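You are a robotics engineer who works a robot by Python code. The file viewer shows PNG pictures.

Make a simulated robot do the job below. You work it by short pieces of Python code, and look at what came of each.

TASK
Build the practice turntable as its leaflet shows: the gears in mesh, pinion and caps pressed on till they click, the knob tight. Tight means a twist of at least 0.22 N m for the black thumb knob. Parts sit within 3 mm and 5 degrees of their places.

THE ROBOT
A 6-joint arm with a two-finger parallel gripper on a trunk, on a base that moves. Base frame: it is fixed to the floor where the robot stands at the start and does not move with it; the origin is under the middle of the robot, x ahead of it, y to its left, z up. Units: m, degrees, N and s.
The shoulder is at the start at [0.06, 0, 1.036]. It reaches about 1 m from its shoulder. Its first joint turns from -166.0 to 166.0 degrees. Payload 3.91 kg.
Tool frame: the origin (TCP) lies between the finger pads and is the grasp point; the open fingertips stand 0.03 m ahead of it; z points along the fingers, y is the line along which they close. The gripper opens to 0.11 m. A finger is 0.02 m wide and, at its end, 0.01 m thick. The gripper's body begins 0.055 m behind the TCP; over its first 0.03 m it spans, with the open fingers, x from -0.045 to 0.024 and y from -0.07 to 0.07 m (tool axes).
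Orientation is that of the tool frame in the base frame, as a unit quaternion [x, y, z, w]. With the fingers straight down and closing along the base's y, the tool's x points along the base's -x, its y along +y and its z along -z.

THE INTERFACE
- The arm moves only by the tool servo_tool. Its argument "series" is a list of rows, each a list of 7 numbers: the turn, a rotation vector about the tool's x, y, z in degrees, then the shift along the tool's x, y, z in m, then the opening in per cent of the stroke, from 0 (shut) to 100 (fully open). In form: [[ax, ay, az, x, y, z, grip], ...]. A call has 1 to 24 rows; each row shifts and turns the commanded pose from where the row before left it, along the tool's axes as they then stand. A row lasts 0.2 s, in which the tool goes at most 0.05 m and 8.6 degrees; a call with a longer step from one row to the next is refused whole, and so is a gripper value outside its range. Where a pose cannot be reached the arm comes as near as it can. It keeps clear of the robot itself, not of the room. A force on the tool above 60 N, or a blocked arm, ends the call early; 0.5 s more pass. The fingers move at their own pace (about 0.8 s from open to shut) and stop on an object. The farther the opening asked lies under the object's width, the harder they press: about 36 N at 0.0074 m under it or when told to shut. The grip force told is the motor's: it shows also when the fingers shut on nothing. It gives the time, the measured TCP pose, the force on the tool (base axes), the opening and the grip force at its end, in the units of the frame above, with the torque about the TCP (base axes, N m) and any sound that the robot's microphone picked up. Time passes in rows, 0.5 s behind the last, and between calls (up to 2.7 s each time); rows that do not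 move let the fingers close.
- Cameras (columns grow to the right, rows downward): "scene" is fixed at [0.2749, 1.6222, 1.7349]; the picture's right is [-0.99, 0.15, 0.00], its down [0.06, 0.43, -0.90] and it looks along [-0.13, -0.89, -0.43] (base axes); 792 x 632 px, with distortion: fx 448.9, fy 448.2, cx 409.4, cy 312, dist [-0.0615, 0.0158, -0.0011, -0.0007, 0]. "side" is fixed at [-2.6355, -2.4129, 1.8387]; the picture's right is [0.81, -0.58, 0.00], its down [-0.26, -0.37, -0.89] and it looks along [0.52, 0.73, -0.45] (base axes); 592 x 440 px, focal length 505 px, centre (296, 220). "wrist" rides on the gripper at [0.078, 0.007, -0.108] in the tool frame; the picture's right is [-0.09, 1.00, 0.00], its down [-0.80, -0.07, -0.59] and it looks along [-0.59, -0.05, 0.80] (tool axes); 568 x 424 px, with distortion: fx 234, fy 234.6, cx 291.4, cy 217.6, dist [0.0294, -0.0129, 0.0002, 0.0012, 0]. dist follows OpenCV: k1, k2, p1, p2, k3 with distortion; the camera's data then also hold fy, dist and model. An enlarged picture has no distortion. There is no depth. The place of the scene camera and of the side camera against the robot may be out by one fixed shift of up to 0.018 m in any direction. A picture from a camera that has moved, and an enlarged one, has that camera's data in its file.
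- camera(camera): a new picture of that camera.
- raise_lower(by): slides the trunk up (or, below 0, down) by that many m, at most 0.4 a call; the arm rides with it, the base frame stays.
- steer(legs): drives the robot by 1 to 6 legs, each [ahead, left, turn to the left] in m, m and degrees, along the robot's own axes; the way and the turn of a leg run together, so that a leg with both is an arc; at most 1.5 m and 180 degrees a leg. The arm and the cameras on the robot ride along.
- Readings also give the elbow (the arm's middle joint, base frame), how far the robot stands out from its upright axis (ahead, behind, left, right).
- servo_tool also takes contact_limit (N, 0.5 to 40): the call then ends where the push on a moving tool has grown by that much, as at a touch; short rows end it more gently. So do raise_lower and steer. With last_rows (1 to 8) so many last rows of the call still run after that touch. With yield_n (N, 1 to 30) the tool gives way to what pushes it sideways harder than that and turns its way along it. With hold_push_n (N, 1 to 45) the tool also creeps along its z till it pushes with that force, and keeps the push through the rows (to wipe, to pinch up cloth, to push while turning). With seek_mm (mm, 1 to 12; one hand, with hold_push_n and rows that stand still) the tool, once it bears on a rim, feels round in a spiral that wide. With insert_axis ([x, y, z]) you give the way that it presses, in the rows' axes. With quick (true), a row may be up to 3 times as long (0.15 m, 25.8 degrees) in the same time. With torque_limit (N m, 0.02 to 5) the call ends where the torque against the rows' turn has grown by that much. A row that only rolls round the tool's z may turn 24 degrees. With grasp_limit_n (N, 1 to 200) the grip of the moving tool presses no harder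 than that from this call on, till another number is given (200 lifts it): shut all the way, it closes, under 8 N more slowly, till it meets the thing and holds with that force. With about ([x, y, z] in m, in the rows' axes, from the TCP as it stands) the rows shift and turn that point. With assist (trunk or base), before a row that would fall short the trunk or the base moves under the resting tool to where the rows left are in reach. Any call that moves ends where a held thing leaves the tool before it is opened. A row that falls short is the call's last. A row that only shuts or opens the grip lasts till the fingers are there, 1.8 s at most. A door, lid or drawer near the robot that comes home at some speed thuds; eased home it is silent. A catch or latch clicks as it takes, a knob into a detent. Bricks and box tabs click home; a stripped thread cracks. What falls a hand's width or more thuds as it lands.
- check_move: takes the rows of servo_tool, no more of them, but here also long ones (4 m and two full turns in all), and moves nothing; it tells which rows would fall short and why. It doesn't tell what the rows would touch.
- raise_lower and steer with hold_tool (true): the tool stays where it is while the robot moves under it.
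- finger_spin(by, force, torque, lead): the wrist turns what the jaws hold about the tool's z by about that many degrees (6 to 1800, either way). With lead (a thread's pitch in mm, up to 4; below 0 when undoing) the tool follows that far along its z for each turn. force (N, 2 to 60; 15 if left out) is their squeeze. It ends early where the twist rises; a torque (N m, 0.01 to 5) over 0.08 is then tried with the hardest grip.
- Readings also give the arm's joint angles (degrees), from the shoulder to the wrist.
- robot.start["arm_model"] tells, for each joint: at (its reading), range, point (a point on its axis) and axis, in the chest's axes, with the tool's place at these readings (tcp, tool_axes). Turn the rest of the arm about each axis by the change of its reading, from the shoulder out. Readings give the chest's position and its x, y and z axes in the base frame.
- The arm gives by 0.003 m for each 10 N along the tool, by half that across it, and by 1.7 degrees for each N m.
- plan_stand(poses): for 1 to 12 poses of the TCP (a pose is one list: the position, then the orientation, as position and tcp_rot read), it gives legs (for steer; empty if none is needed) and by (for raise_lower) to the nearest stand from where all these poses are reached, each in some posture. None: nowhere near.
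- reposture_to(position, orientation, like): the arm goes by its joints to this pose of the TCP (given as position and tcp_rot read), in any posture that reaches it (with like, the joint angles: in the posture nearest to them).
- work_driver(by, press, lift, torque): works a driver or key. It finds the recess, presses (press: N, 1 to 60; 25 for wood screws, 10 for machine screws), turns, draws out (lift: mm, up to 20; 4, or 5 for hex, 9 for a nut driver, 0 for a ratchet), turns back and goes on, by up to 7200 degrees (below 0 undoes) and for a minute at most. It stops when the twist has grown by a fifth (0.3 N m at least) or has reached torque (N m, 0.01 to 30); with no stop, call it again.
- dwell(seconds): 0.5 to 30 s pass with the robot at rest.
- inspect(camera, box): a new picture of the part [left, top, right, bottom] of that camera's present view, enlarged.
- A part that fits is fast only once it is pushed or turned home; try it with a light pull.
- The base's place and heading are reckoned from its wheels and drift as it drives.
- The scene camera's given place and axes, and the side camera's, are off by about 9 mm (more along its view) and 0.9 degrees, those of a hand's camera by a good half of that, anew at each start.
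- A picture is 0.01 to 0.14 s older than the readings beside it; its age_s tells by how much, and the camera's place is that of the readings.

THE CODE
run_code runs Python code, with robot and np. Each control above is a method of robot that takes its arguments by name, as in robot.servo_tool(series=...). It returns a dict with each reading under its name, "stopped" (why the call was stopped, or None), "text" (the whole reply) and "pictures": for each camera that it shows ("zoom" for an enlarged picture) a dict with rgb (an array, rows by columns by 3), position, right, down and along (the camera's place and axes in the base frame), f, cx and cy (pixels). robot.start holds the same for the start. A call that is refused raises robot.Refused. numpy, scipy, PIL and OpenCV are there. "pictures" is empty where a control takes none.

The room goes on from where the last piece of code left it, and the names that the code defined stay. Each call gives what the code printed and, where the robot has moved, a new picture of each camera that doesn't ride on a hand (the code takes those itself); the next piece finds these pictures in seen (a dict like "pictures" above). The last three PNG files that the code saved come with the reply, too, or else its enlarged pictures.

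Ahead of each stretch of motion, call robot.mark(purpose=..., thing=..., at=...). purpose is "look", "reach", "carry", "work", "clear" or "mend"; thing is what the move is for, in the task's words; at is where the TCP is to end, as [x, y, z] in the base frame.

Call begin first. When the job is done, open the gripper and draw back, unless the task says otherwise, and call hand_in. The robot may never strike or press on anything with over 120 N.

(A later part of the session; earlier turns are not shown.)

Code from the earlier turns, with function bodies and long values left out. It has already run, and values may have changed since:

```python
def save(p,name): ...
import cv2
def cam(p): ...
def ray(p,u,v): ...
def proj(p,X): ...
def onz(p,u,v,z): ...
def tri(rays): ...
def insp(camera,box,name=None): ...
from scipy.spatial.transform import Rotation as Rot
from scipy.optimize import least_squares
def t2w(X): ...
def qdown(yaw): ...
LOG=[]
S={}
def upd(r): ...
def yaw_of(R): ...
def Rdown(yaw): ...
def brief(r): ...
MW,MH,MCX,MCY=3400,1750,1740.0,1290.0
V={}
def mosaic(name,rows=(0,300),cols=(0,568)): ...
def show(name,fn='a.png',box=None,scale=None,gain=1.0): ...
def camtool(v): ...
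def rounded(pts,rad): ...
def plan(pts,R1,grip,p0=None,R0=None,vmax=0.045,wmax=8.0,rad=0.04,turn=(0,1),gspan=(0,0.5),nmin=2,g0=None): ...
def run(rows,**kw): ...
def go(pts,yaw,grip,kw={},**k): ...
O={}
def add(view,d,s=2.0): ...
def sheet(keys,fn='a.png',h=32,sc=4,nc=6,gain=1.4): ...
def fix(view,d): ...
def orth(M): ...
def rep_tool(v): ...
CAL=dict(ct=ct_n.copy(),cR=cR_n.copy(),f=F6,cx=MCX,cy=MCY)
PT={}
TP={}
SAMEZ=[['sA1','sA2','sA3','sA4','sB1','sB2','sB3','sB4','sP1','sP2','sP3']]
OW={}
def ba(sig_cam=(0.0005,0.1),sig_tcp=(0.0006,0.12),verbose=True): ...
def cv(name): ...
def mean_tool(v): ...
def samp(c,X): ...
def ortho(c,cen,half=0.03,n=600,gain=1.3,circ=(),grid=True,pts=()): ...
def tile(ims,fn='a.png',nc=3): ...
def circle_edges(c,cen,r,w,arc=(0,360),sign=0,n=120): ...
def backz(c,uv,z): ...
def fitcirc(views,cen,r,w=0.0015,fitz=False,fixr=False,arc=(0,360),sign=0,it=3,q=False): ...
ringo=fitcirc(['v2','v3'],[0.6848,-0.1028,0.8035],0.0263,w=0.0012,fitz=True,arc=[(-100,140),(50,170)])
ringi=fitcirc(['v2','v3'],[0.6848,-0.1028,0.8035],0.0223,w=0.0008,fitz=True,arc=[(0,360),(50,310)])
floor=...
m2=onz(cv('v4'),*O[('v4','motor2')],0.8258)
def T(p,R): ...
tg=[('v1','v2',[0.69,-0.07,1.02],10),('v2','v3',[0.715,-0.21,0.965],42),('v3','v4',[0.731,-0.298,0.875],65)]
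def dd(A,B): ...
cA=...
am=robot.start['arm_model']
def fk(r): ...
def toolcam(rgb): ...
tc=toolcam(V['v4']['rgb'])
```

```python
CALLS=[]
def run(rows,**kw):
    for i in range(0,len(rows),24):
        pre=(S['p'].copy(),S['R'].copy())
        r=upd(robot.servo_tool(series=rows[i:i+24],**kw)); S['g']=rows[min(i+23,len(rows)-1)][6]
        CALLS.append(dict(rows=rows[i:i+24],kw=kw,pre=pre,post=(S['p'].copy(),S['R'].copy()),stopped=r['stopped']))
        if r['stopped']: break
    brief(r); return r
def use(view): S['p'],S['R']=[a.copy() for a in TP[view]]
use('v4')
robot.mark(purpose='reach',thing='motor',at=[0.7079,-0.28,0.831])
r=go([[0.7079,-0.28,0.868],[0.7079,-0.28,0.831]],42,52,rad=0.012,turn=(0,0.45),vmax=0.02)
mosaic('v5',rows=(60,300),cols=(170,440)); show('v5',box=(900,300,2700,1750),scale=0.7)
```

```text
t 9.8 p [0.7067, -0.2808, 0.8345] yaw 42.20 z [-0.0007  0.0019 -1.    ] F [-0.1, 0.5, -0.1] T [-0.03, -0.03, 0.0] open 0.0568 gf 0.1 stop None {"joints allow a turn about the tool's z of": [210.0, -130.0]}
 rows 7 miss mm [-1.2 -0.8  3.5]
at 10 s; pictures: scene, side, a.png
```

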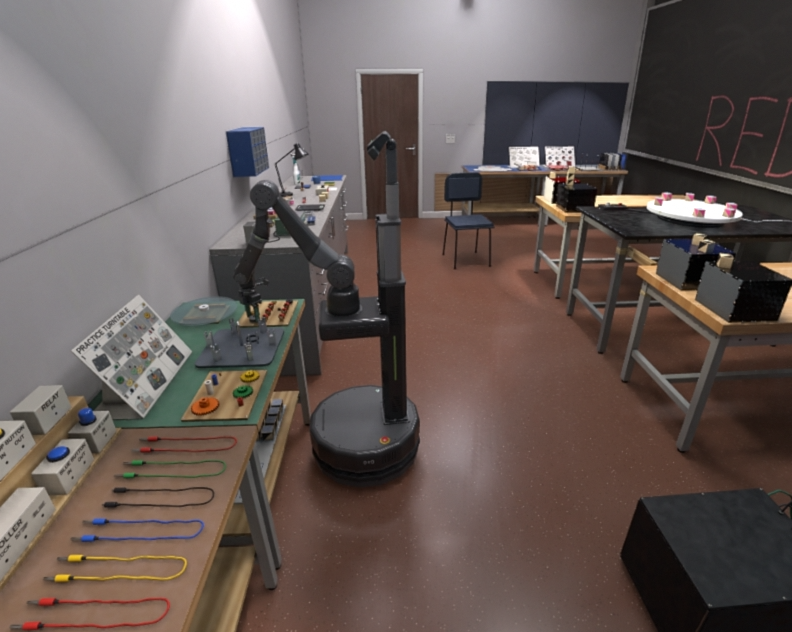

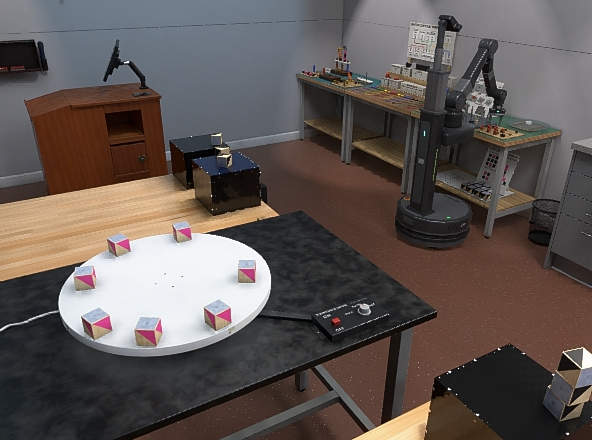

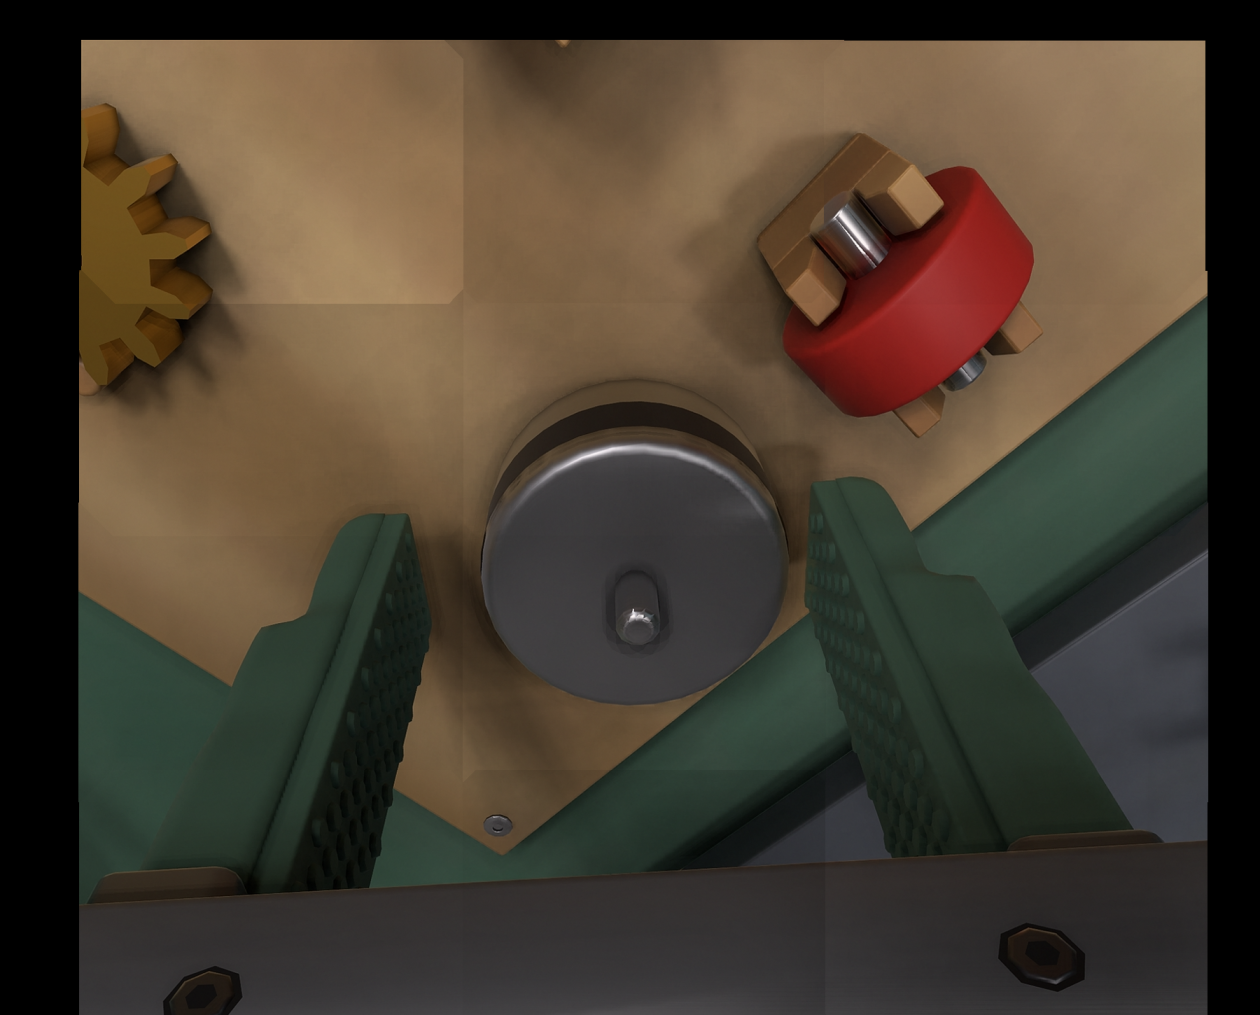

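```python
def addc(view,d,box,scale):
    for k,(u,v) in d.items(): O[(view,k)]=np.array([box[0]+(u+0.5)/scale-0.5,box[1]+(v+0.5)/scale-0.5])
addc('v5',dict(sB2=(498,825),motor2=(638,630)),(900,300),0.7)
sheet([('v5','sB2'),('v5','motor2')])
ba()
def chain(start,calls):
    M=start.copy(); out=[]
    for c in calls:
        for r_ in c['rows']: M=M@T(r_[3:6],Rot.from_rotvec(np.radians(r_[:3])).as_matrix())
        out.append(M.copy())
    return out
cA5=chain(cA,CALLS)[-1]; print('A',dd(T(*TP['v5']),cA5),'B',dd(T(*TP['v5']),chain(T(*TP['v4']),CALLS)[-1]))
print(S['r']['text'])
mb=fitcirc('v5',[0.7079,-0.28,0.790],0.022,w=0.002,arc=(170,280))
print('in tool',TP['v5'][1].T@(mb[:3]-TP['v5'][0]))
```

```text
cal [-6.0925 -4.312   6.7122  0.0449  0.0176 -0.3192 -0.1439  1.6948 -4.4154 -0.2293  0.9152 -0.0158] 
 sd [0.4068 0.2523 0.5389 0.0613 0.1253 0.049  0.2461 2.5548 3.1638 0.0475 0.1127 0.2997] 
 rms px 0.27536223815390337 fingers 1.311728744234809
v1 vs cam [-0.02 -0.44  0.12 -0.06 -0.07 -0.04] vs tcp [ 0.21 -0.17  0.28] [ 0.   -0.1  -0.04]
v2 vs cam [-0.8   0.34 -0.5   0.01  0.08 -0.01] vs tcp [-0.01  0.01  0.75] [-0.09  0.06 -0.06]
v3 vs cam [-0.53  1.28 -0.12  0.16  0.08  0.07] vs tcp [ 0.28 -0.2   0.57] [ 0.03 -0.02  0.03]
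v4 vs cam [ 0.93  0.1  -0.58 -0.06  0.06 -0.03] vs tcp [ 0.42 -0.74  0.34] [ 0.07  0.05 -0.13]
v5 vs cam [-0.1  -0.17  0.14 -0.02  0.07  0.01] vs tcp [-0.11 -0.05 -0.65] [ 0.01 -0.06 -0.04]
blue [0.7683 0.2081 0.8274] [0.64 0.68 0.72]
green [0.6596 0.2794 0.8131] [0.65 0.67 0.69]
motor [ 0.7327 -0.2875  0.8259] [0.36 0.31 0.63]
motor2 [ 0.7087 -0.2747  0.8159] [0.37 0.43 0.86]
pinG [ 0.6775 -0.0213  0.8627] [0.35 0.41 0.61]
pinY [ 0.6567 -0.0643  0.8513] [0.33 0.37 0.63]
pinion [ 0.7159 -0.3637  0.8014] [0.37 0.35 0.66]
platter [ 0.9515 -0.4026  0.8298] [1.12 0.71 0.95]
sA1 [0.6028 0.1464 0.7914] [0.55 0.53 0.6 ]
sB1 [ 0.5546 -0.2345  0.7914] [0.44 0.4  0.58]
sB2 [ 0.7742 -0.2568  0.7914] [0.39 0.33 0.59]
sP1 [ 0.8778 -0.3122  0.7913] [0.56 0.37 0.61]
sP3 [ 1.0415 -0.3282  0.7916] [1.11 0.51 0.61]
white [0.7739 0.2631 0.8382] [0.69 0.73 0.73]
yellow [0.6501 0.1849 0.8131] [0.55 0.56 0.63]
A (array([-0.79, -1.77, -0.1 ]), array([0.36, 0.09, 0.12])) B (array([-1.37, -0.97,  2.75]), array([ 0.11, -0.01,  0.16]))
time_s: 9.8
position: [0.7067, -0.2808, 0.8345]
tcp_rot: [-0.36, 0.933, 0.001, 0.0]
force: [-0.1, 0.5, -0.1]
wrist_torque: [-0.03, -0.03, 0.0]
opening: 0.0568
grip_force: 0.1
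joint angles: [1.2, 45.4, 0.0, 103.8, 0.2, 30.8, -43.7]
elbow: [0.5651, -0.2106, 1.3739]
joints allow a turn about the tool's z of: [210.0, -130.0]
trunk travel left (down, up): [-0.451, 0.089]
robot x, y, heading: [0.2343, -0.2036, -0.3]
stands out: [0.528, 0.28, 0.28, 0.28]
chest position: [0.2355, -0.2042, 1.0356]
chest axes: [[1.0, -0.0055, -0.0013], [0.0055, 1.0, 0.0001], [0.0013, -0.0002, 1.0]]
circle [ 0.704  -0.2793  0.79  ] r mm 21.24 med res 0.055 n 113
in tool [0.0009 0.0028 0.0439]
at 10 s; pictures: a.png
```

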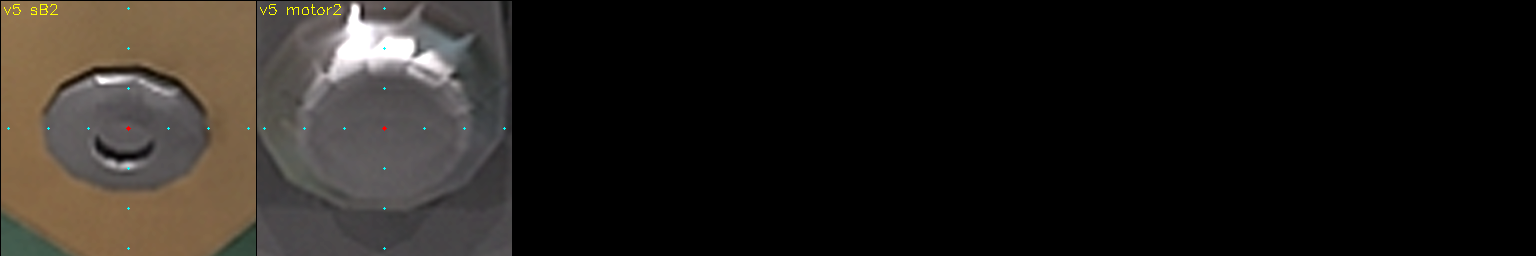

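```python
O[('v5','motor3')]=O.pop(('v5','motor2'))+np.array([0,2.0]); O[('v5','sB2')]+=np.array([-0.5,0]); PT.pop('motor2')
ba(verbose=False)
X=onz(cv('v5'),*O[('v5','motor3')],PT['motor'][2]); print(X,'tool',TP['v5'][1].T@(X-TP['v5'][0]),TP['v5'][0])
mt=fitcirc('v5',[X[0],X[1],0.813],0.0218,w=0.001,arc=(-40,120))
print(S['r']['force'])
tile([ortho('v5',[X[0],X[1],z],circ=[(X[0],X[1],0.022)]) for z in (0.790,0.814)])
cA5=chain(cA,CALLS)[-1]; print('A',dd(T(*TP['v5']),cA5),'B',dd(T(*TP['v5']),chain(T(*TP['v4']),CALLS)[-1]))
```

```text
cal [-6.0844 -4.3134  6.7144  0.0448  0.0128 -0.3197 -0.1444  1.6933 -4.3728 -0.229   0.9157 -0.0158] 
 sd [0.4111 0.2544 0.5391 0.0613 0.1293 0.049  0.2462 2.5662 3.1725 0.0476 0.1127 0.2997] 
 rms px 0.28165171596943006 fingers 1.3115816473996151
[ 0.704  -0.279   0.8259] tool [0.0007 0.0031 0.0079] [ 0.7066 -0.2808  0.8338]
circle [ 0.7042 -0.2788  0.813 ] r mm 21.80 med res 0.038 n 118
[-0.1, 0.5, -0.1]
A (array([-0.82, -1.75, -0.11]), array([0.37, 0.09, 0.12])) B (array([-1.42, -0.94,  2.74]), array([ 0.11, -0.02,  0.16]))
at 10 s; pictures: a.png
```

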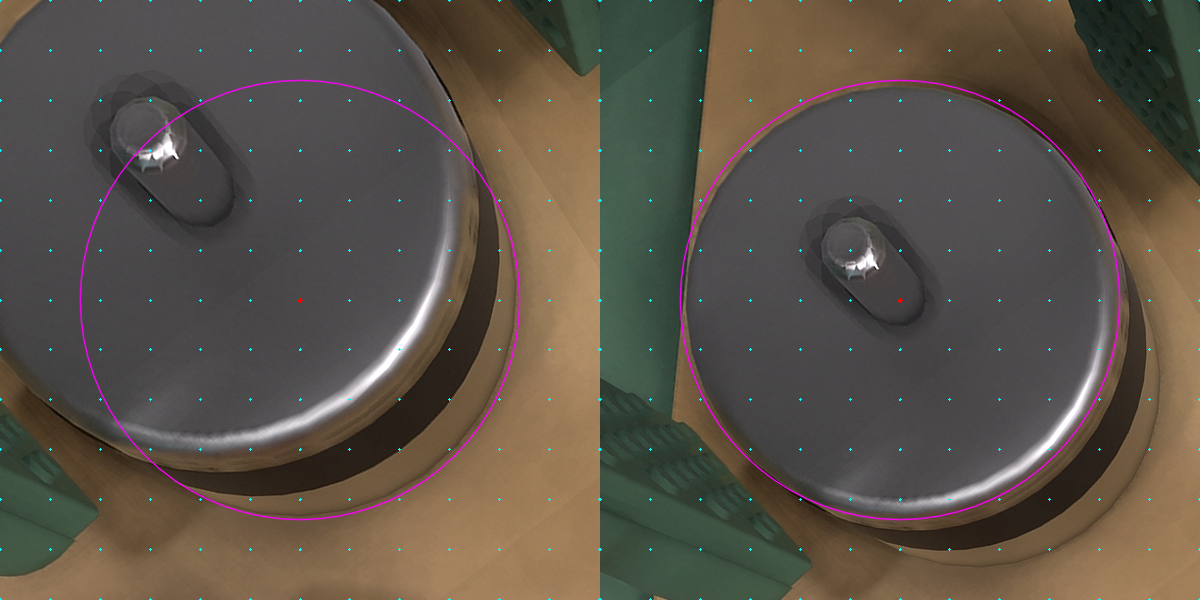

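```python
robot.mark(purpose='reach',thing='motor',at=[0.704,-0.279,0.831])
r=run([[0,0,0,0.0007,0.003,0.0028,52],[0,0,0,0,0,0,0]])
mosaic('v6',rows=(110,260),cols=(215,400)); show('v6',box=(1200,600,2500,1650),scale=0.8)
```

```text
t 11.1 p [0.7049, -0.2787, 0.8301] yaw 42.20 z [-0.0019 -0.0007 -1.    ] F [0.4, 0.0, -0.7] T [-0.02, 0.02, 0.01] open 0.0424 gf 36.1 stop None {"joints allow a turn about the tool's z of": [210.0, -130.0]}
at 11 s; pictures: scene, side, a.png
```

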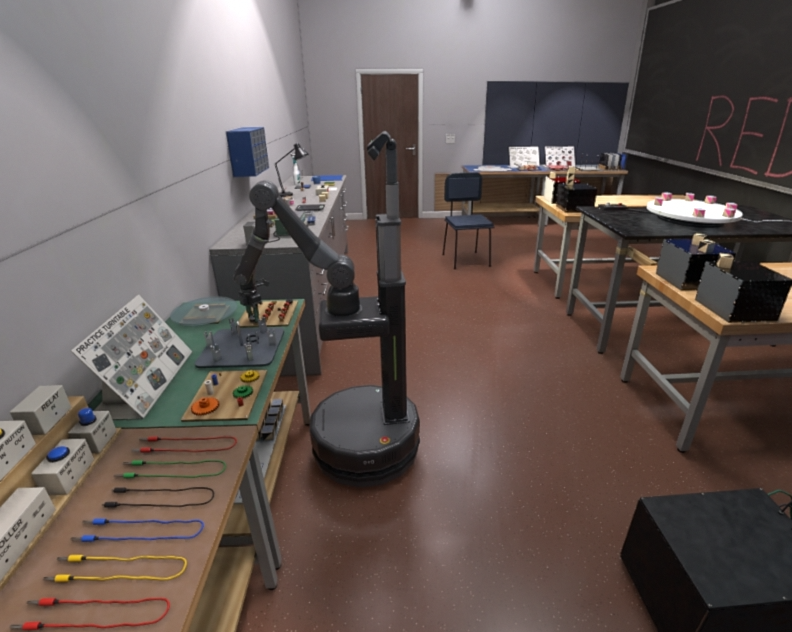

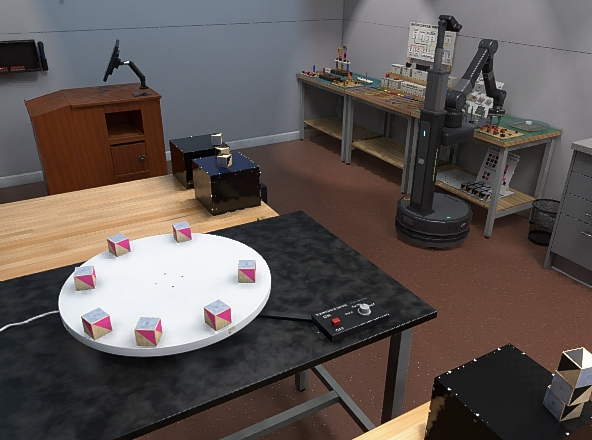

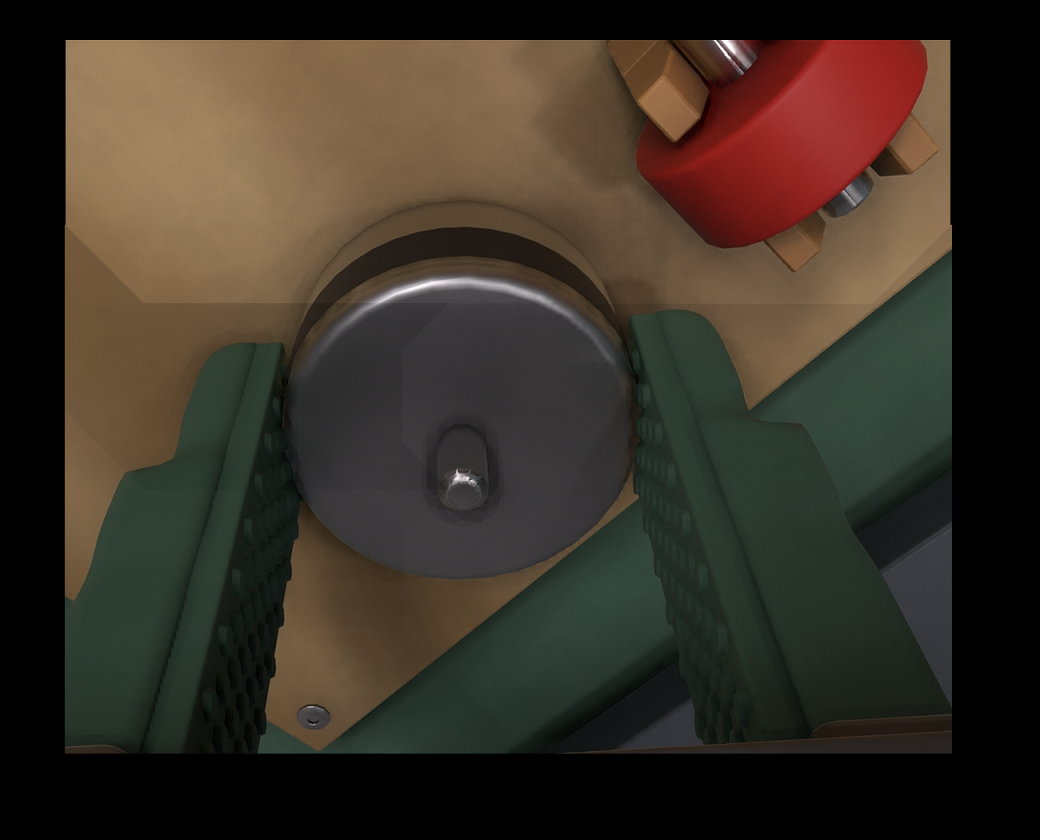

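```python
addc('v6',dict(sB2=(313.5,717),motor4=(464,494)),(1200,600),0.8)
ba(verbose=False)
X=onz(cv('v6'),*O[('v6','motor4')],PT['motor'][2]); mtool=TP['v6'][1].T@(X-TP['v6'][0]); print(X,'tool',mtool,TP['v6'][0])
print('A',dd(T(*TP['v6']),chain(cA,CALLS)[-1]),'B',dd(T(*TP['v6']),chain(T(*TP['v5']),CALLS[-1:])[-1]))
sheet([('v6','sB2'),('v6','motor4')],'b.png')
use('v6'); RING=ringi[:3].copy(); ZP=0.7953
robot.mark(purpose='carry',thing='motor',at=[0.6847,-0.1028,0.836])
r=go([[0.704,-0.279,0.935],[0.6847,-0.1028,0.935],[0.6847,-0.1028,0.858]],65,0,rad=0.045,turn=(0.15,0.7),vmax=0.035)
mosaic('v7'); show('v7')
```

```text
cal [-6.1295 -4.3448  6.6717  0.0499  0.0124 -0.3121 -0.1469  1.2163 -3.7596 -0.2308  0.9176 -0.0162] 
 sd [0.4085 0.2533 0.5381 0.0612 0.1281 0.0488 0.2455 2.5442 3.1016 0.0476 0.1126 0.2997] 
 rms px 0.28375533350924054 fingers 1.3185105564052906
[ 0.7037 -0.2796  0.8258] tool [0.0015 0.0002 0.0045] [ 0.7049 -0.2788  0.8303]
A (array([ 0.08, -1.43, -0.87]), array([0.3 , 0.18, 0.1 ])) B (array([ 1.07,  0.27, -0.65]), array([-0.07,  0.08, -0.03]))
t 13.7 p [0.6852, -0.1031, 0.8564] yaw 64.52 z [ 0.0038 -0.0023 -1.    ] F [0.4, 0.0, -1.2] T [-0.01, -0.02, 0.03] open 0.0424 gf 35.7 stop None {"joints allow a turn about the tool's z of": [210.0, -130.0]}
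 rows 11 miss mm [ 0.5 -0.3 -1.6]
at 14 s; pictures: scene, side, b.png, a.png
```

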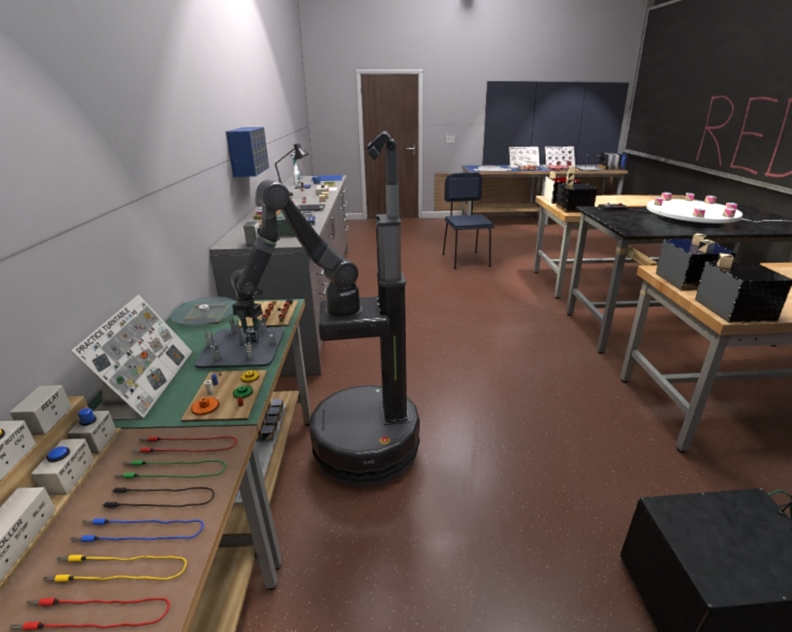

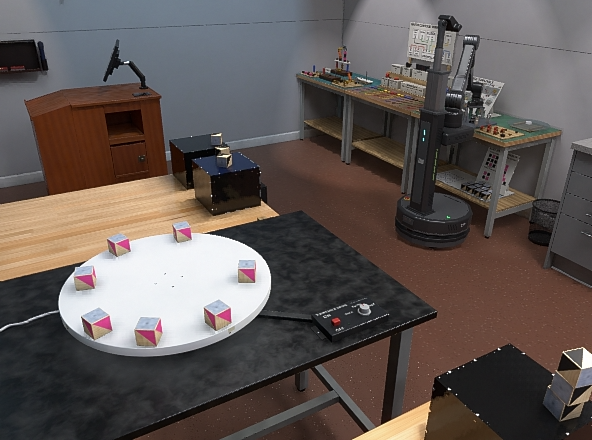

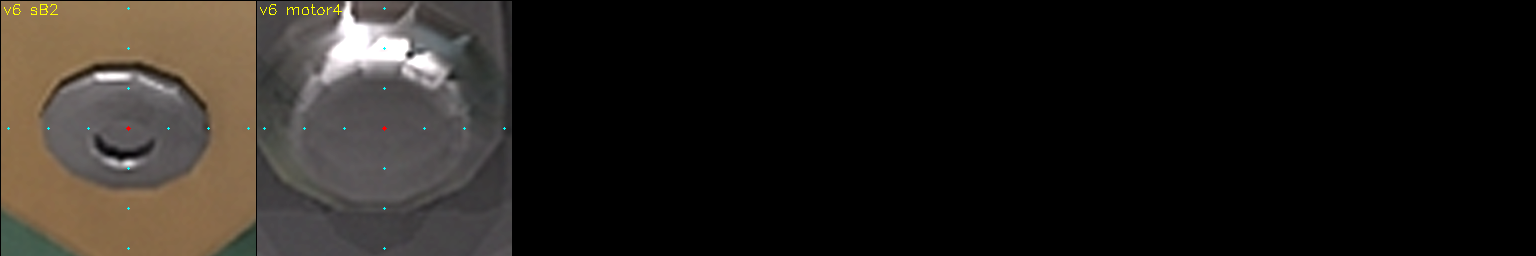

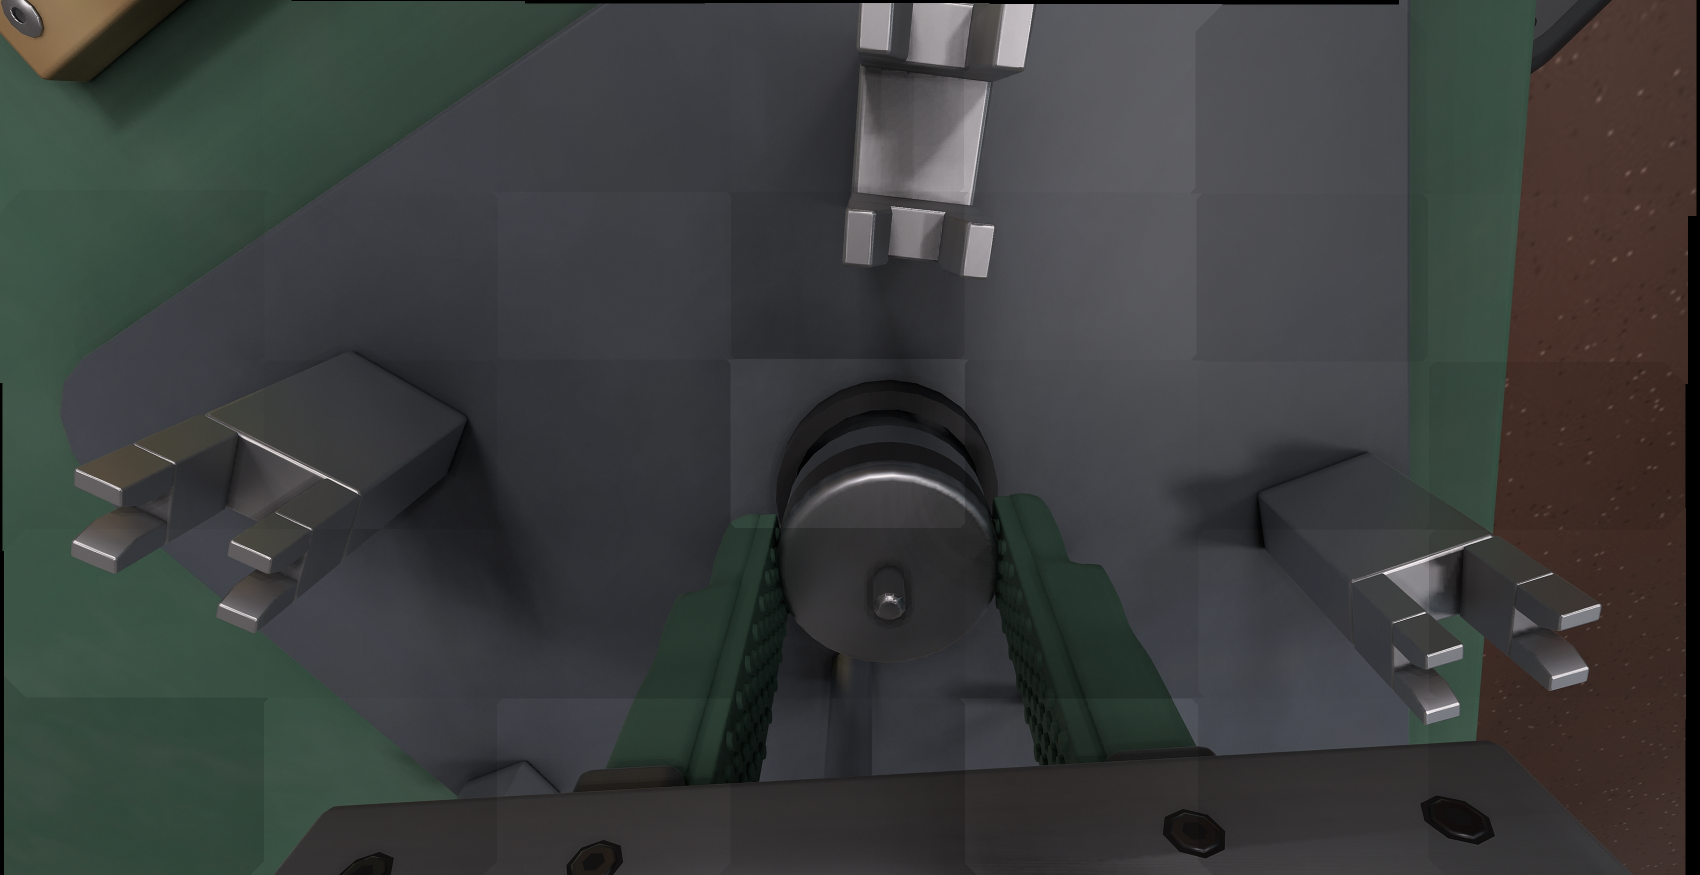

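```python
add('v2',{'P1o+':(565,205),'P1o-':(586,163),'P1i+':(622,252),'P1i-':(645,213)})
add('v3',{'P1o+':(1147,303),'P1o-':(1203,287),'P1i+':(1153,378),'P1i-':(1205,362)})
add('v7',{'P1i+':(860,238),'P1i-':(979,250)})
C0=np.array([0.7212,-0.059])
for n in ('P1o+','P1o-','P1i+','P1i-'):
    X,e=tri([ray(cv(v),*O[(v,n)]) for v in ('v2','v3')]); d=X[:2]-C0; print(n,X,e,np.linalg.norm(d),np.degrees(np.arctan2(d[1],d[0])))
ims=[]
for k in range(6):
    a=np.radians(175+60*k); c=np.r_[C0+0.122*np.array([np.cos(a),np.sin(a)]),0.8685]
    ims.append([ortho(v,c,0.022,300) for v in ('v1','v2','v3','v7')])
tile([ims[k][j] for j in range(4) for k in range(6)],nc=6)
```

```text
P1o+ [ 0.6462 -0.1751  0.861 ] [0.00022734231104845187, 0.00022734231104828832] 0.1381869933460823 -122.85027465818371
P1o- [ 0.6346 -0.1666  0.8617] [0.000149344739704066, 0.000149344739703987] 0.13812698041619195 -128.8180549026329
P1i+ [ 0.6579 -0.1585  0.8619] [4.014350292884129e-05, 4.0143502928939026e-05] 0.11795050543266412 -122.44143325256984
P1i- [ 0.6462 -0.1501  0.8615] [0.00015825469816066609, 0.00015825469816070978] 0.11799951887587963 -129.4345199211147
at 14 s; pictures: a.png
```

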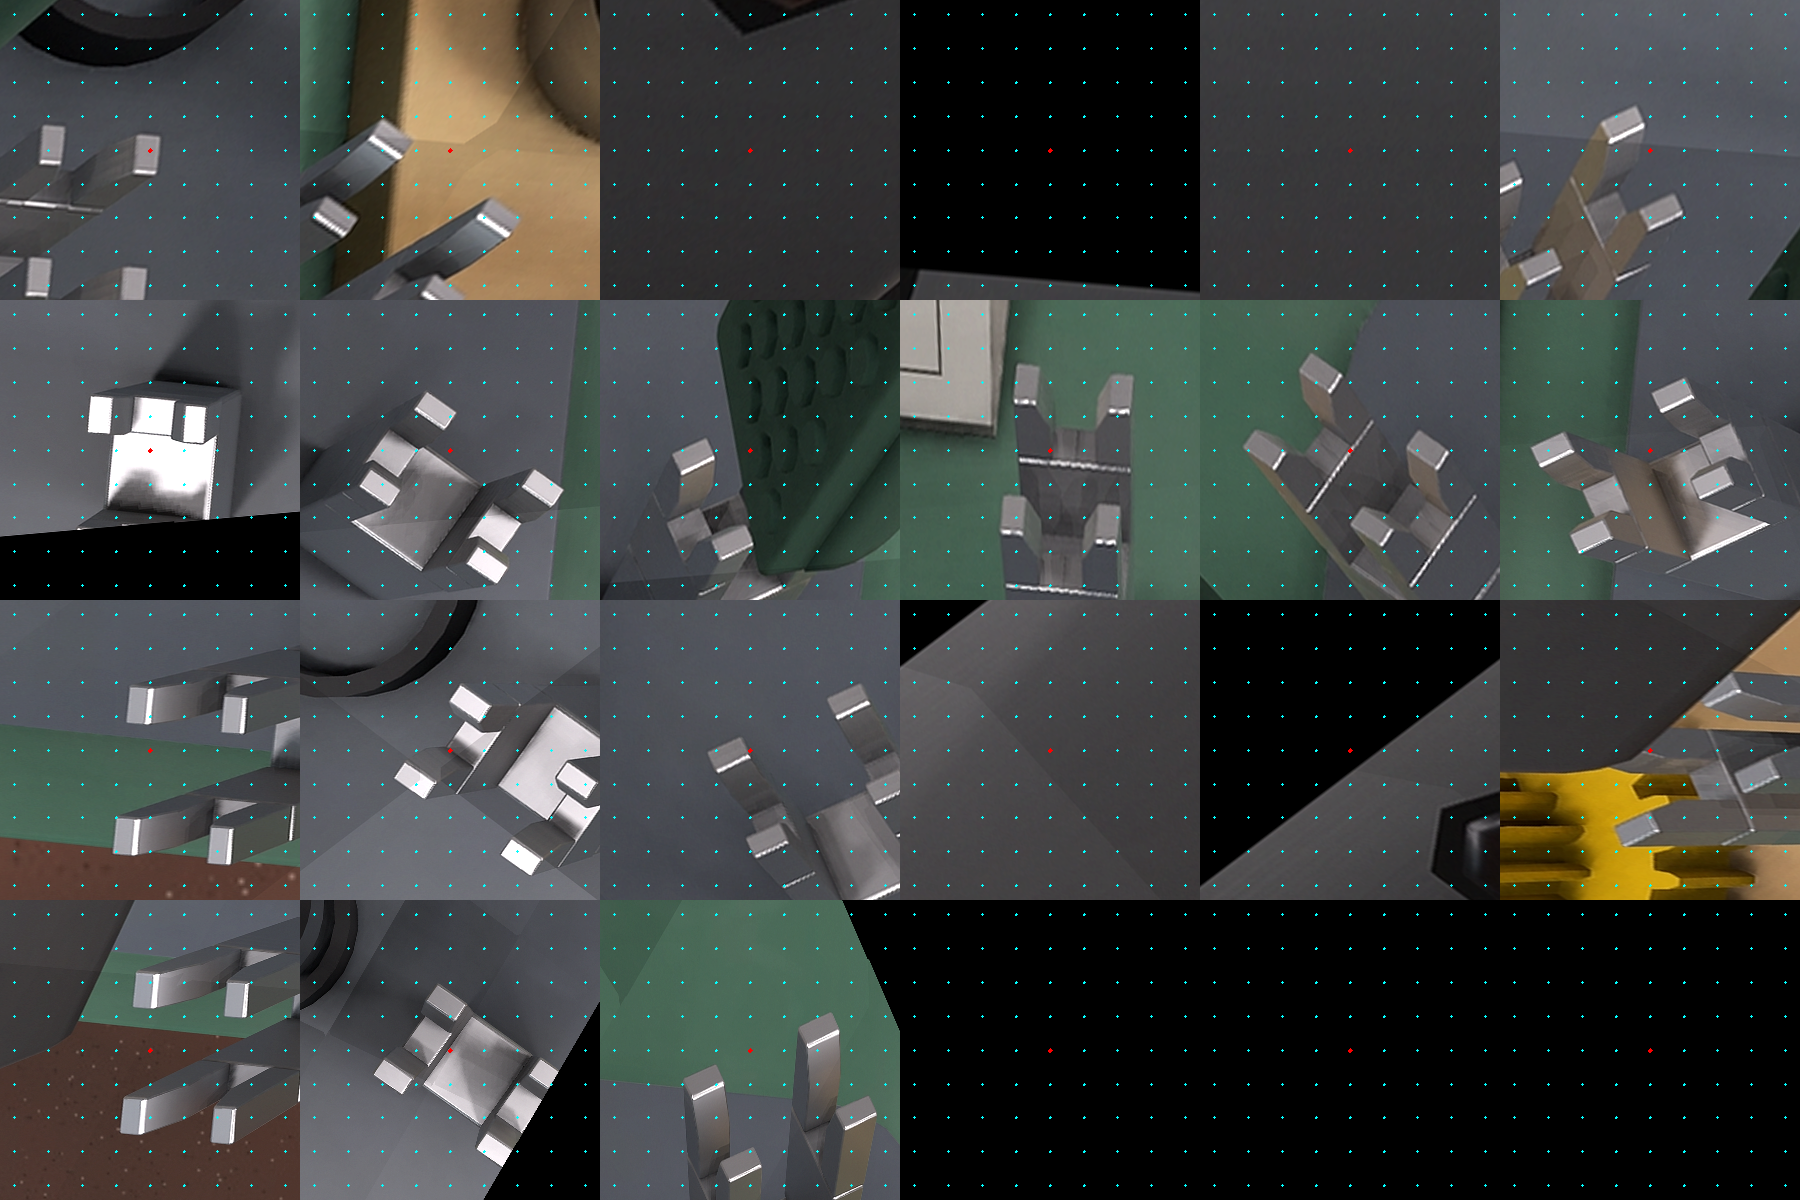

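```python
G=dict(C=C0.copy(),phi=174.1,R=0.128,dr=0.0100,dt=0.0072,z=0.8615)
def prong(k,io,pm):
    a=np.radians(G['phi']+60*k); er=np.array([np.cos(a),np.sin(a),0]); et=np.array([-np.sin(a),np.cos(a),0])
    n='P%d%s%s'%(k,io,pm)
    X=np.r_[G['C'],G['z']]+er*(G['R']+(G['dr'] if io=='o' else -G['dr']))+et*(G['dt'] if pm=='+' else -G['dt'])
    return n,X,er,et
def patch(c,X,er,et,half=0.006,res=0.00005):
    a=np.arange(-half,half+res/2,res); return samp(c,X+a[:,None,None]*er+a[None,:,None]*et)
def fitrect(c,X,er,et,hr=0.00275,ht=0.0015,w=0.0015):
    res=0.00005; I=patch(c,X,er,et,0.006,res); g=np.log(I.mean(2)+20).astype(np.float32)
    if (I.sum(2)==0).mean()>0.02: return None
    g=cv2.GaussianBlur(g,(0,0),1.5); gr=np.abs(np.gradient(g,axis=0)); gt=np.abs(np.gradient(g,axis=1))
    gr=np.sqrt(gr); gt=np.sqrt(gt)
    a,b=int(hr/res),int(ht/res)
    Er=cv2.blur(gr,(2*b-14,1)); Et=cv2.blur(gt,(1,2*a-14)); inner=cv2.blur(gr+gt,(2*b-16,2*a-16))
    sc=np.roll(Er,a,0)+np.roll(Er,-a,0)+np.roll(Et,b,1)+np.roll(Et,-b,1)-3*inner
    n=len(g)//2; m=int(w/res); sub=sc[n-m:n+m+1,n-m:n+m+1]; i,j=np.unravel_index(sub.argmax(),sub.shape)
    return X+(i-m)*res*er+(j-m)*res*et, sub.max()
def prongs(view,fn=None,thr=0.25,w=0.0015,skip=(),store=True):
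    c=cv(view); ims=[]
    for k in range(6):
        for io in 'io':
            for pm in '+-':
                n,X,er,et=prong(k,io,pm); X=PT.get(n,X)
                d=X-c['position']
                if d@c['along']<0.02: continue
                u,v=proj(c,X)
                if not(20<u<MW-20 and 20<v<1600-u*0.05): continue
                f=fitrect(c,X,er,et,w=w)
                if f is None: continue
                ok=f[1]>thr and n not in skip
                if store:
                    if ok: O[(view,n)]=proj(c,f[0]); OW[(view,n)]=0.6
                    else: O.pop((view,n),None)
                im=np.ascontiguousarray(np.clip(patch(c,f[0],er,et,0.0045,0.00006)*1.2,0,255).astype(np.uint8)); h=len(im)//2
                cv2.rectangle(im,(h-25,h-46),(h+25,h+46),(0,255,0) if ok else (255,0,0),1); cv2.putText(im,'%s %s %.2f'%(view,n,f[1]),(2,12),0,0.42,(255,255,0),1); ims.append(im)
    return ims
ims=[]
for v in ('v1','v2','v3','v7'): ims+=prongs(v,store=False)
tile(ims,nc=12)
```

```text
at 14 s; pictures: a.png
```

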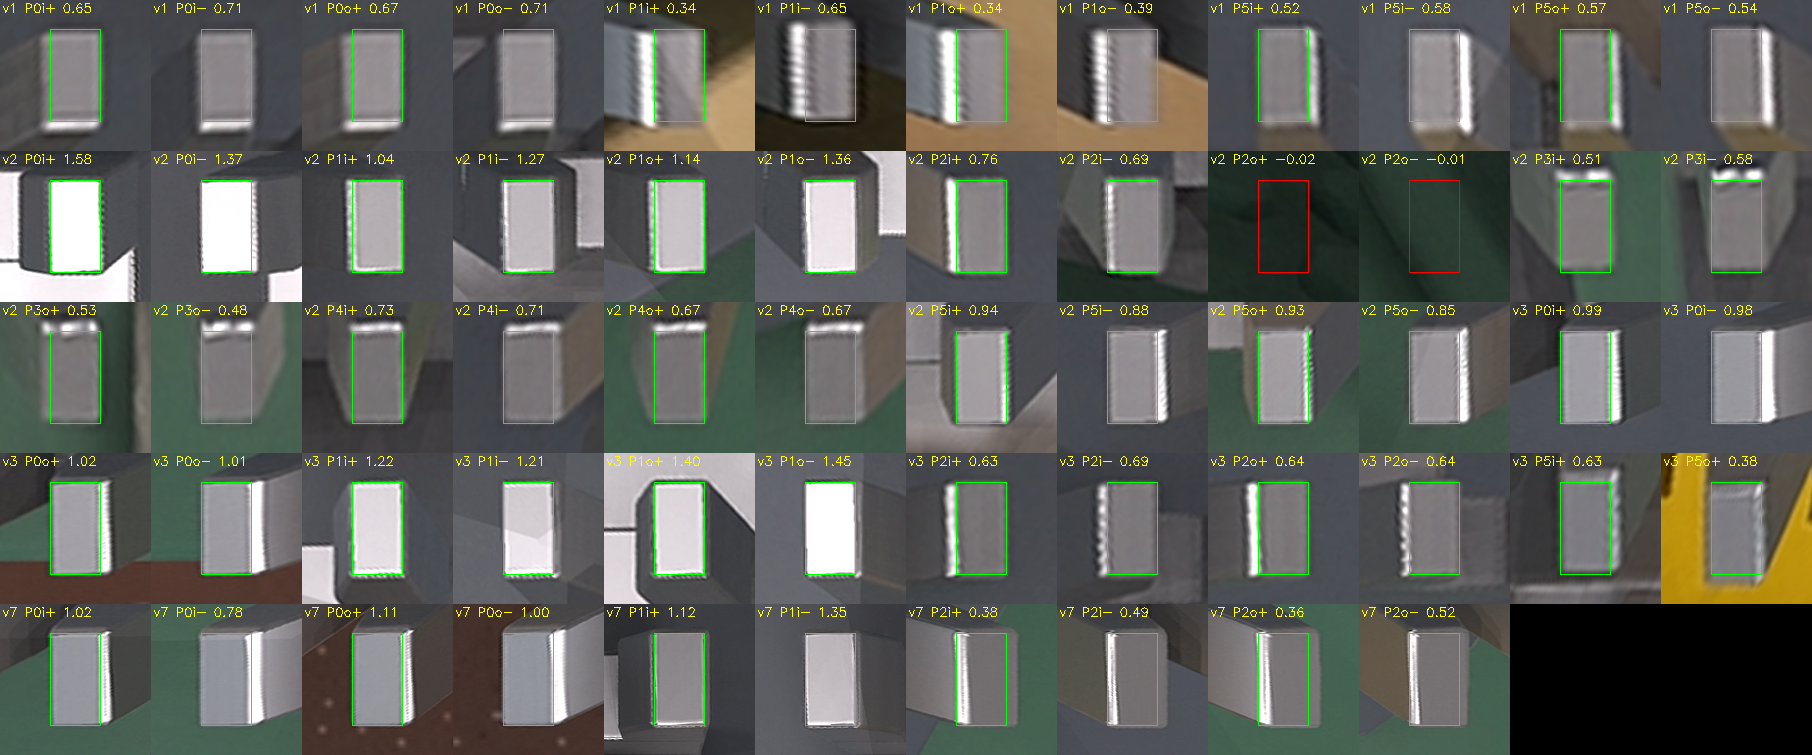

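```python
for v in ('v1','v2','v3','v7'): prongs(v,skip=('P5o+',) if v=='v3' else ('P2i+','P2i-','P2o+','P2o-') if v=='v7' else ())
for k in range(6):
    for io in 'io':
        for pm in '+-':
            n,X,er,et=prong(k,io,pm); PT.setdefault(n,X)
SAMEZ.append([prong(k,io,pm)[0] for k in range(6) for io in 'io' for pm in '+-'])
for v,arc,rr in (('v2',(0,360),0.02233),('v3',(50,310),0.02233)):
    c=fitcirc(v,RING,rr,w=0.0006,arc=arc); O[(v,'ring')]=proj(cv(v),c[:3])
ba(verbose=False)
c=fitcirc('v7',RING,0.02233,w=0.0012,arc=(200,290),fixr=True); c2=fitcirc('v7',RING,0.02639,w=0.001,arc=(165,325),fixr=True)
print(PT['ring'],TP['v7'][0])
ims=prongs('v7',store=False); tile(ims,'b.png',nc=12)
tile([ortho('v7',PT['ring'],0.035,800,gain=2.5,circ=[(PT['ring'][0],PT['ring'][1],0.02233),(PT['ring'][0],PT['ring'][1],0.02639)])])
```

```text
circle [ 0.6846 -0.1027  0.8032] r mm 22.33 med res 0.040 n 116
circle [ 0.6846 -0.1027  0.8032] r mm 22.31 med res 0.040 n 119
cal [-5.8398 -4.3474  6.6004  0.0824 -0.0513 -0.2768 -0.0581 -0.1435 -3.9853 -0.2181  0.9366 -0.0155] 
 sd [0.3394 0.2118 0.5178 0.058  0.1108 0.0454 0.2144 2.0464 2.8876 0.047  0.1102 0.2997] 
 rms px 0.30772981871354865 fingers 1.3375621200336765
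circle [ 0.6851 -0.1024  0.8032] r mm 22.33 med res 0.041 n 108
circle [ 0.6852 -0.1023  0.8032] r mm 26.39 med res 0.042 n 109
[ 0.685  -0.1023  0.8029] [ 0.6848 -0.1031  0.8564]
at 14 s; pictures: b.png, a.png
```

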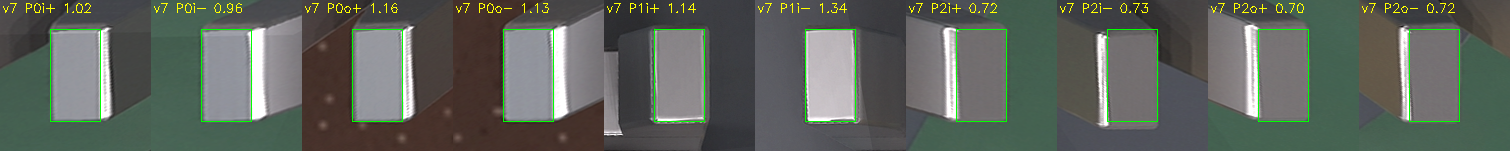

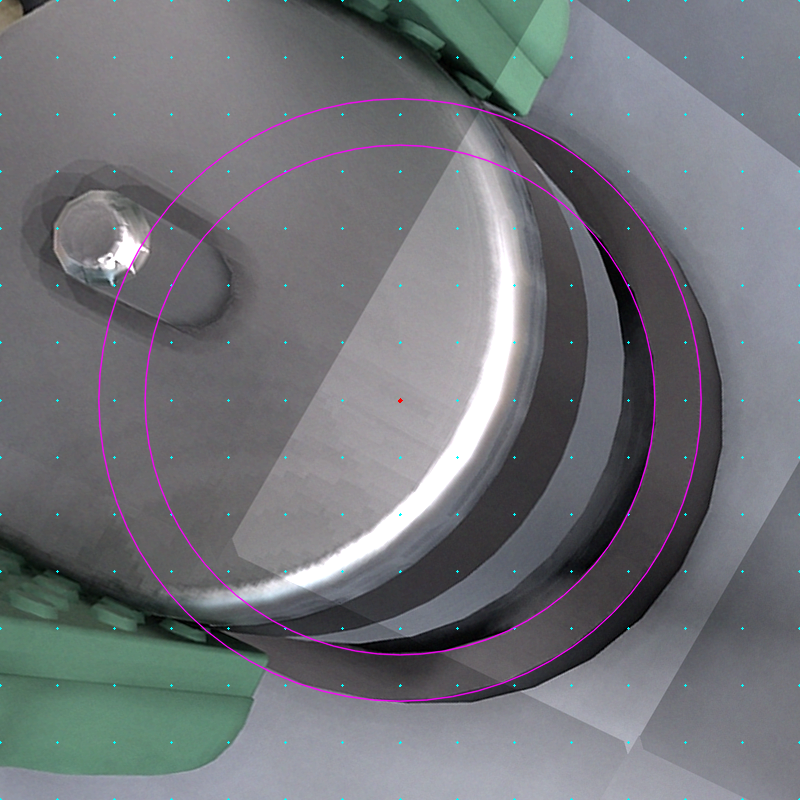

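```python
prongs('v7',skip=('P2i-',)); O[('v7','ring')]=proj(cv('v7'),c2[:3]*[1,1,0]+[0,0,0.8029]); 
c2=fitcirc('v7',PT['ring'],0.02639,w=0.001,arc=(165,325),fixr=True); O[('v7','ring')]=proj(cv('v7'),c2[:3])
ba(verbose=False)
X=onz(cv('v6'),*O[('v6','motor4')],PT['motor'][2]); mtool=TP['v6'][1].T@(X-TP['v6'][0]); print('tool v6',mtool)
P,R=TP['v7']; Xt=P+R@mtool
O[('v7','motor5')]=proj(cv('v7'),Xt); sheet([('v6','motor4'),('v7','motor5')],'b.png')
Xb=P+R@(mtool+[0,0,0.036]); print('bottom',Xb,'ring',PT['ring'])
mb=fitcirc('v7',Xb+[0,0,0.0005],0.022,w=0.001,arc=(185,305))
mt=fitcirc('v7',Xb+[0,0,0.023],0.0218,w=0.001,arc=(5,125))
print('A',dd(T(*TP['v7']),chain(cA,CALLS)[-1]),'B',dd(T(*TP['v7']),chain(T(*TP['v6']),CALLS[-1:])[-1]))
```

```text
circle [ 0.6852 -0.1023  0.8029] r mm 26.39 med res 0.042 n 110
cal [-5.8227 -4.383   6.6553  0.0694 -0.0497 -0.2794 -0.0694 -0.1599 -4.4455 -0.2176  0.9313 -0.0157] 
 sd [0.3164 0.1963 0.5071 0.0517 0.1094 0.0436 0.195  1.7925 2.8347 0.047  0.1101 0.2997] 
 rms px 0.2986432758722486 fingers 1.34619027067897
tool v6 [0.0014 0.0001 0.0047]
bottom [ 0.6842 -0.1042  0.8156] ring [ 0.6851 -0.1023  0.803 ]
circle [ 0.6847 -0.1035  0.8161] r mm 22.15 med res 0.039 n 120
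circle [ 0.6847 -0.1035  0.8386] r mm 21.69 med res 0.040 n 119
A (array([-0.02, -1.8 , -1.6 ]), array([ 0.26, -0.01, -0.3 ])) B (array([ 0.05, -0.24, -1.78]), array([-0.04, -0.19, -0.39]))
at 14 s; pictures: b.png
```

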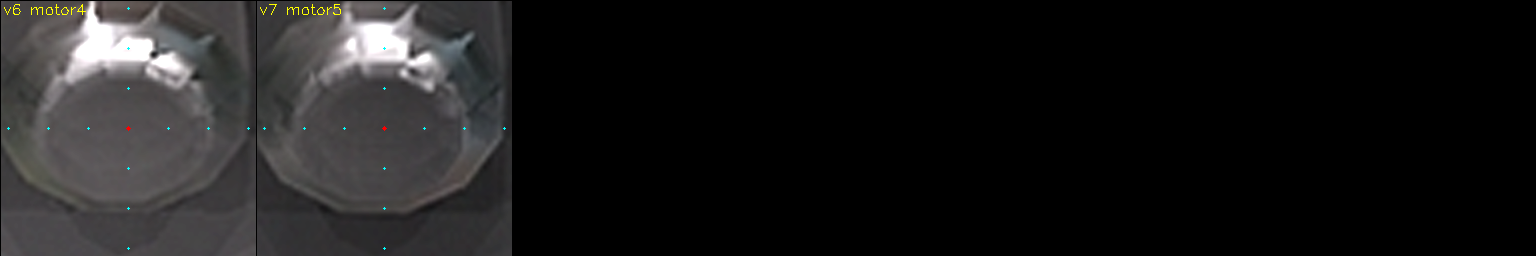

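```python
def rel(d,n=2,grip=None,dyaw=0.0,rv=None,**kw):
    """small straight move by d (base axes)"""
    g=S['g'] if grip is None else grip; R=S['R']; rows=[]
    rv=np.array([0,0,dyaw],float) if rv is None else np.array(rv,float)
    for i in range(n):
        Rn=Rot.from_rotvec(np.radians(rv/n)).as_matrix()@R
        rows.append([float(x) for x in np.r_[np.degrees(Rot.from_matrix(R.T@Rn).as_rotvec()),R.T@np.array(d)/n,g]]); R=Rn
    return run(rows,**kw)
def locate(view,fn=None,skip=(),extra={},w=0.002,q=False):
    """pose of the hand from the mapped landmarks"""
    v=V[view]; P0,R0=mean_tool(v); TP.pop(view,None)
    for it in range(2):
        ims=prongs(view,thr=0.4,w=w if it==0 else 0.0008,skip=skip)
        ks=[k for k in O if k[0]==view and k[1] in PT]
        if not ks: TP[view]=(P0,R0); print('no landmarks'); break
        X=np.array([PT[k[1]] for k in ks]); uv=np.array([O[k] for k in ks])
        def res(x):
            P=P0+x[:3]/1000; R=Rot.from_rotvec(np.radians(x[3:])).as_matrix()@R0
            Xc=((X-P)@R-CAL['ct'])@CAL['cR']
            e=np.stack([CAL['f']*Xc[:,0]/Xc[:,2]+CAL['cx'],CAL['f']*Xc[:,1]/Xc[:,2]+CAL['cy']],1)-uv
            return np.r_[e.ravel()/1.2,x[:3]/0.4,x[3:]/0.08]
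        s=least_squares(res,np.zeros(6),loss='soft_l1',f_scale=1.5)
        TP[view]=(P0+s.x[:3]/1000,Rot.from_rotvec(np.radians(s.x[3:])).as_matrix()@R0)
    if ks and not q: print(view,'n',len(ks),'corr',np.round(s.x,2),'res px med %.2f max %.2f'%(np.median(np.abs(s.fun[:-6]))*1.2,np.abs(s.fun[:-6]).max()*1.2),'P',np.round(TP[view][0],5),'yaw %.2f'%yaw_of(TP[view][1]),'z',TP[view][1][:,2])
    if fn and ims: tile(ims,fn,nc=12)
    use(view)
mbt=TP['v7'][1].T@(np.array([0.6846,-0.1037,0.8156])-TP['v7'][0]); use('v7')
robot.mark(purpose='carry',thing='motor',at=[0.6853,-0.1017,0.836])
rel([0.0005,0.0014,-0.0105],2)
mosaic('v8',rows=(0,250)); locate('v8','b.png')
print('bottom',TP['v8'][0]+TP['v8'][1]@mbt,'ring',PT['ring'],'moved',(TP['v8'][0]-TP['v7'][0])*1000)
show('v8',box=(1400,700,2200,1400),scale=1.2,gain=2)
```

```text
t 14.4 p [0.687, -0.1009, 0.8465] yaw 64.42 z [ 0.0011 -0.0017 -1.    ] F [0.4, -0.1, -2.1] T [-0.03, -0.01, 0.0] open 0.0424 gf 35.4 stop None {"joints allow a turn about the tool's z of": [210.0, -130.0]}
v8 n 6 corr [-0.6  -0.31  0.11 -0.02 -0.05  0.09] res px med 0.14 max 0.86 P [ 0.6857 -0.1005  0.8468] yaw 64.58 z [ 0.002  -0.0019 -1.    ]
bottom [ 0.6855 -0.1013  0.8061] ring [ 0.6851 -0.1023  0.803 ] moved [ 0.9116  2.4669 -9.5154]
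at 14 s; pictures: scene, side, b.png, a.png
```

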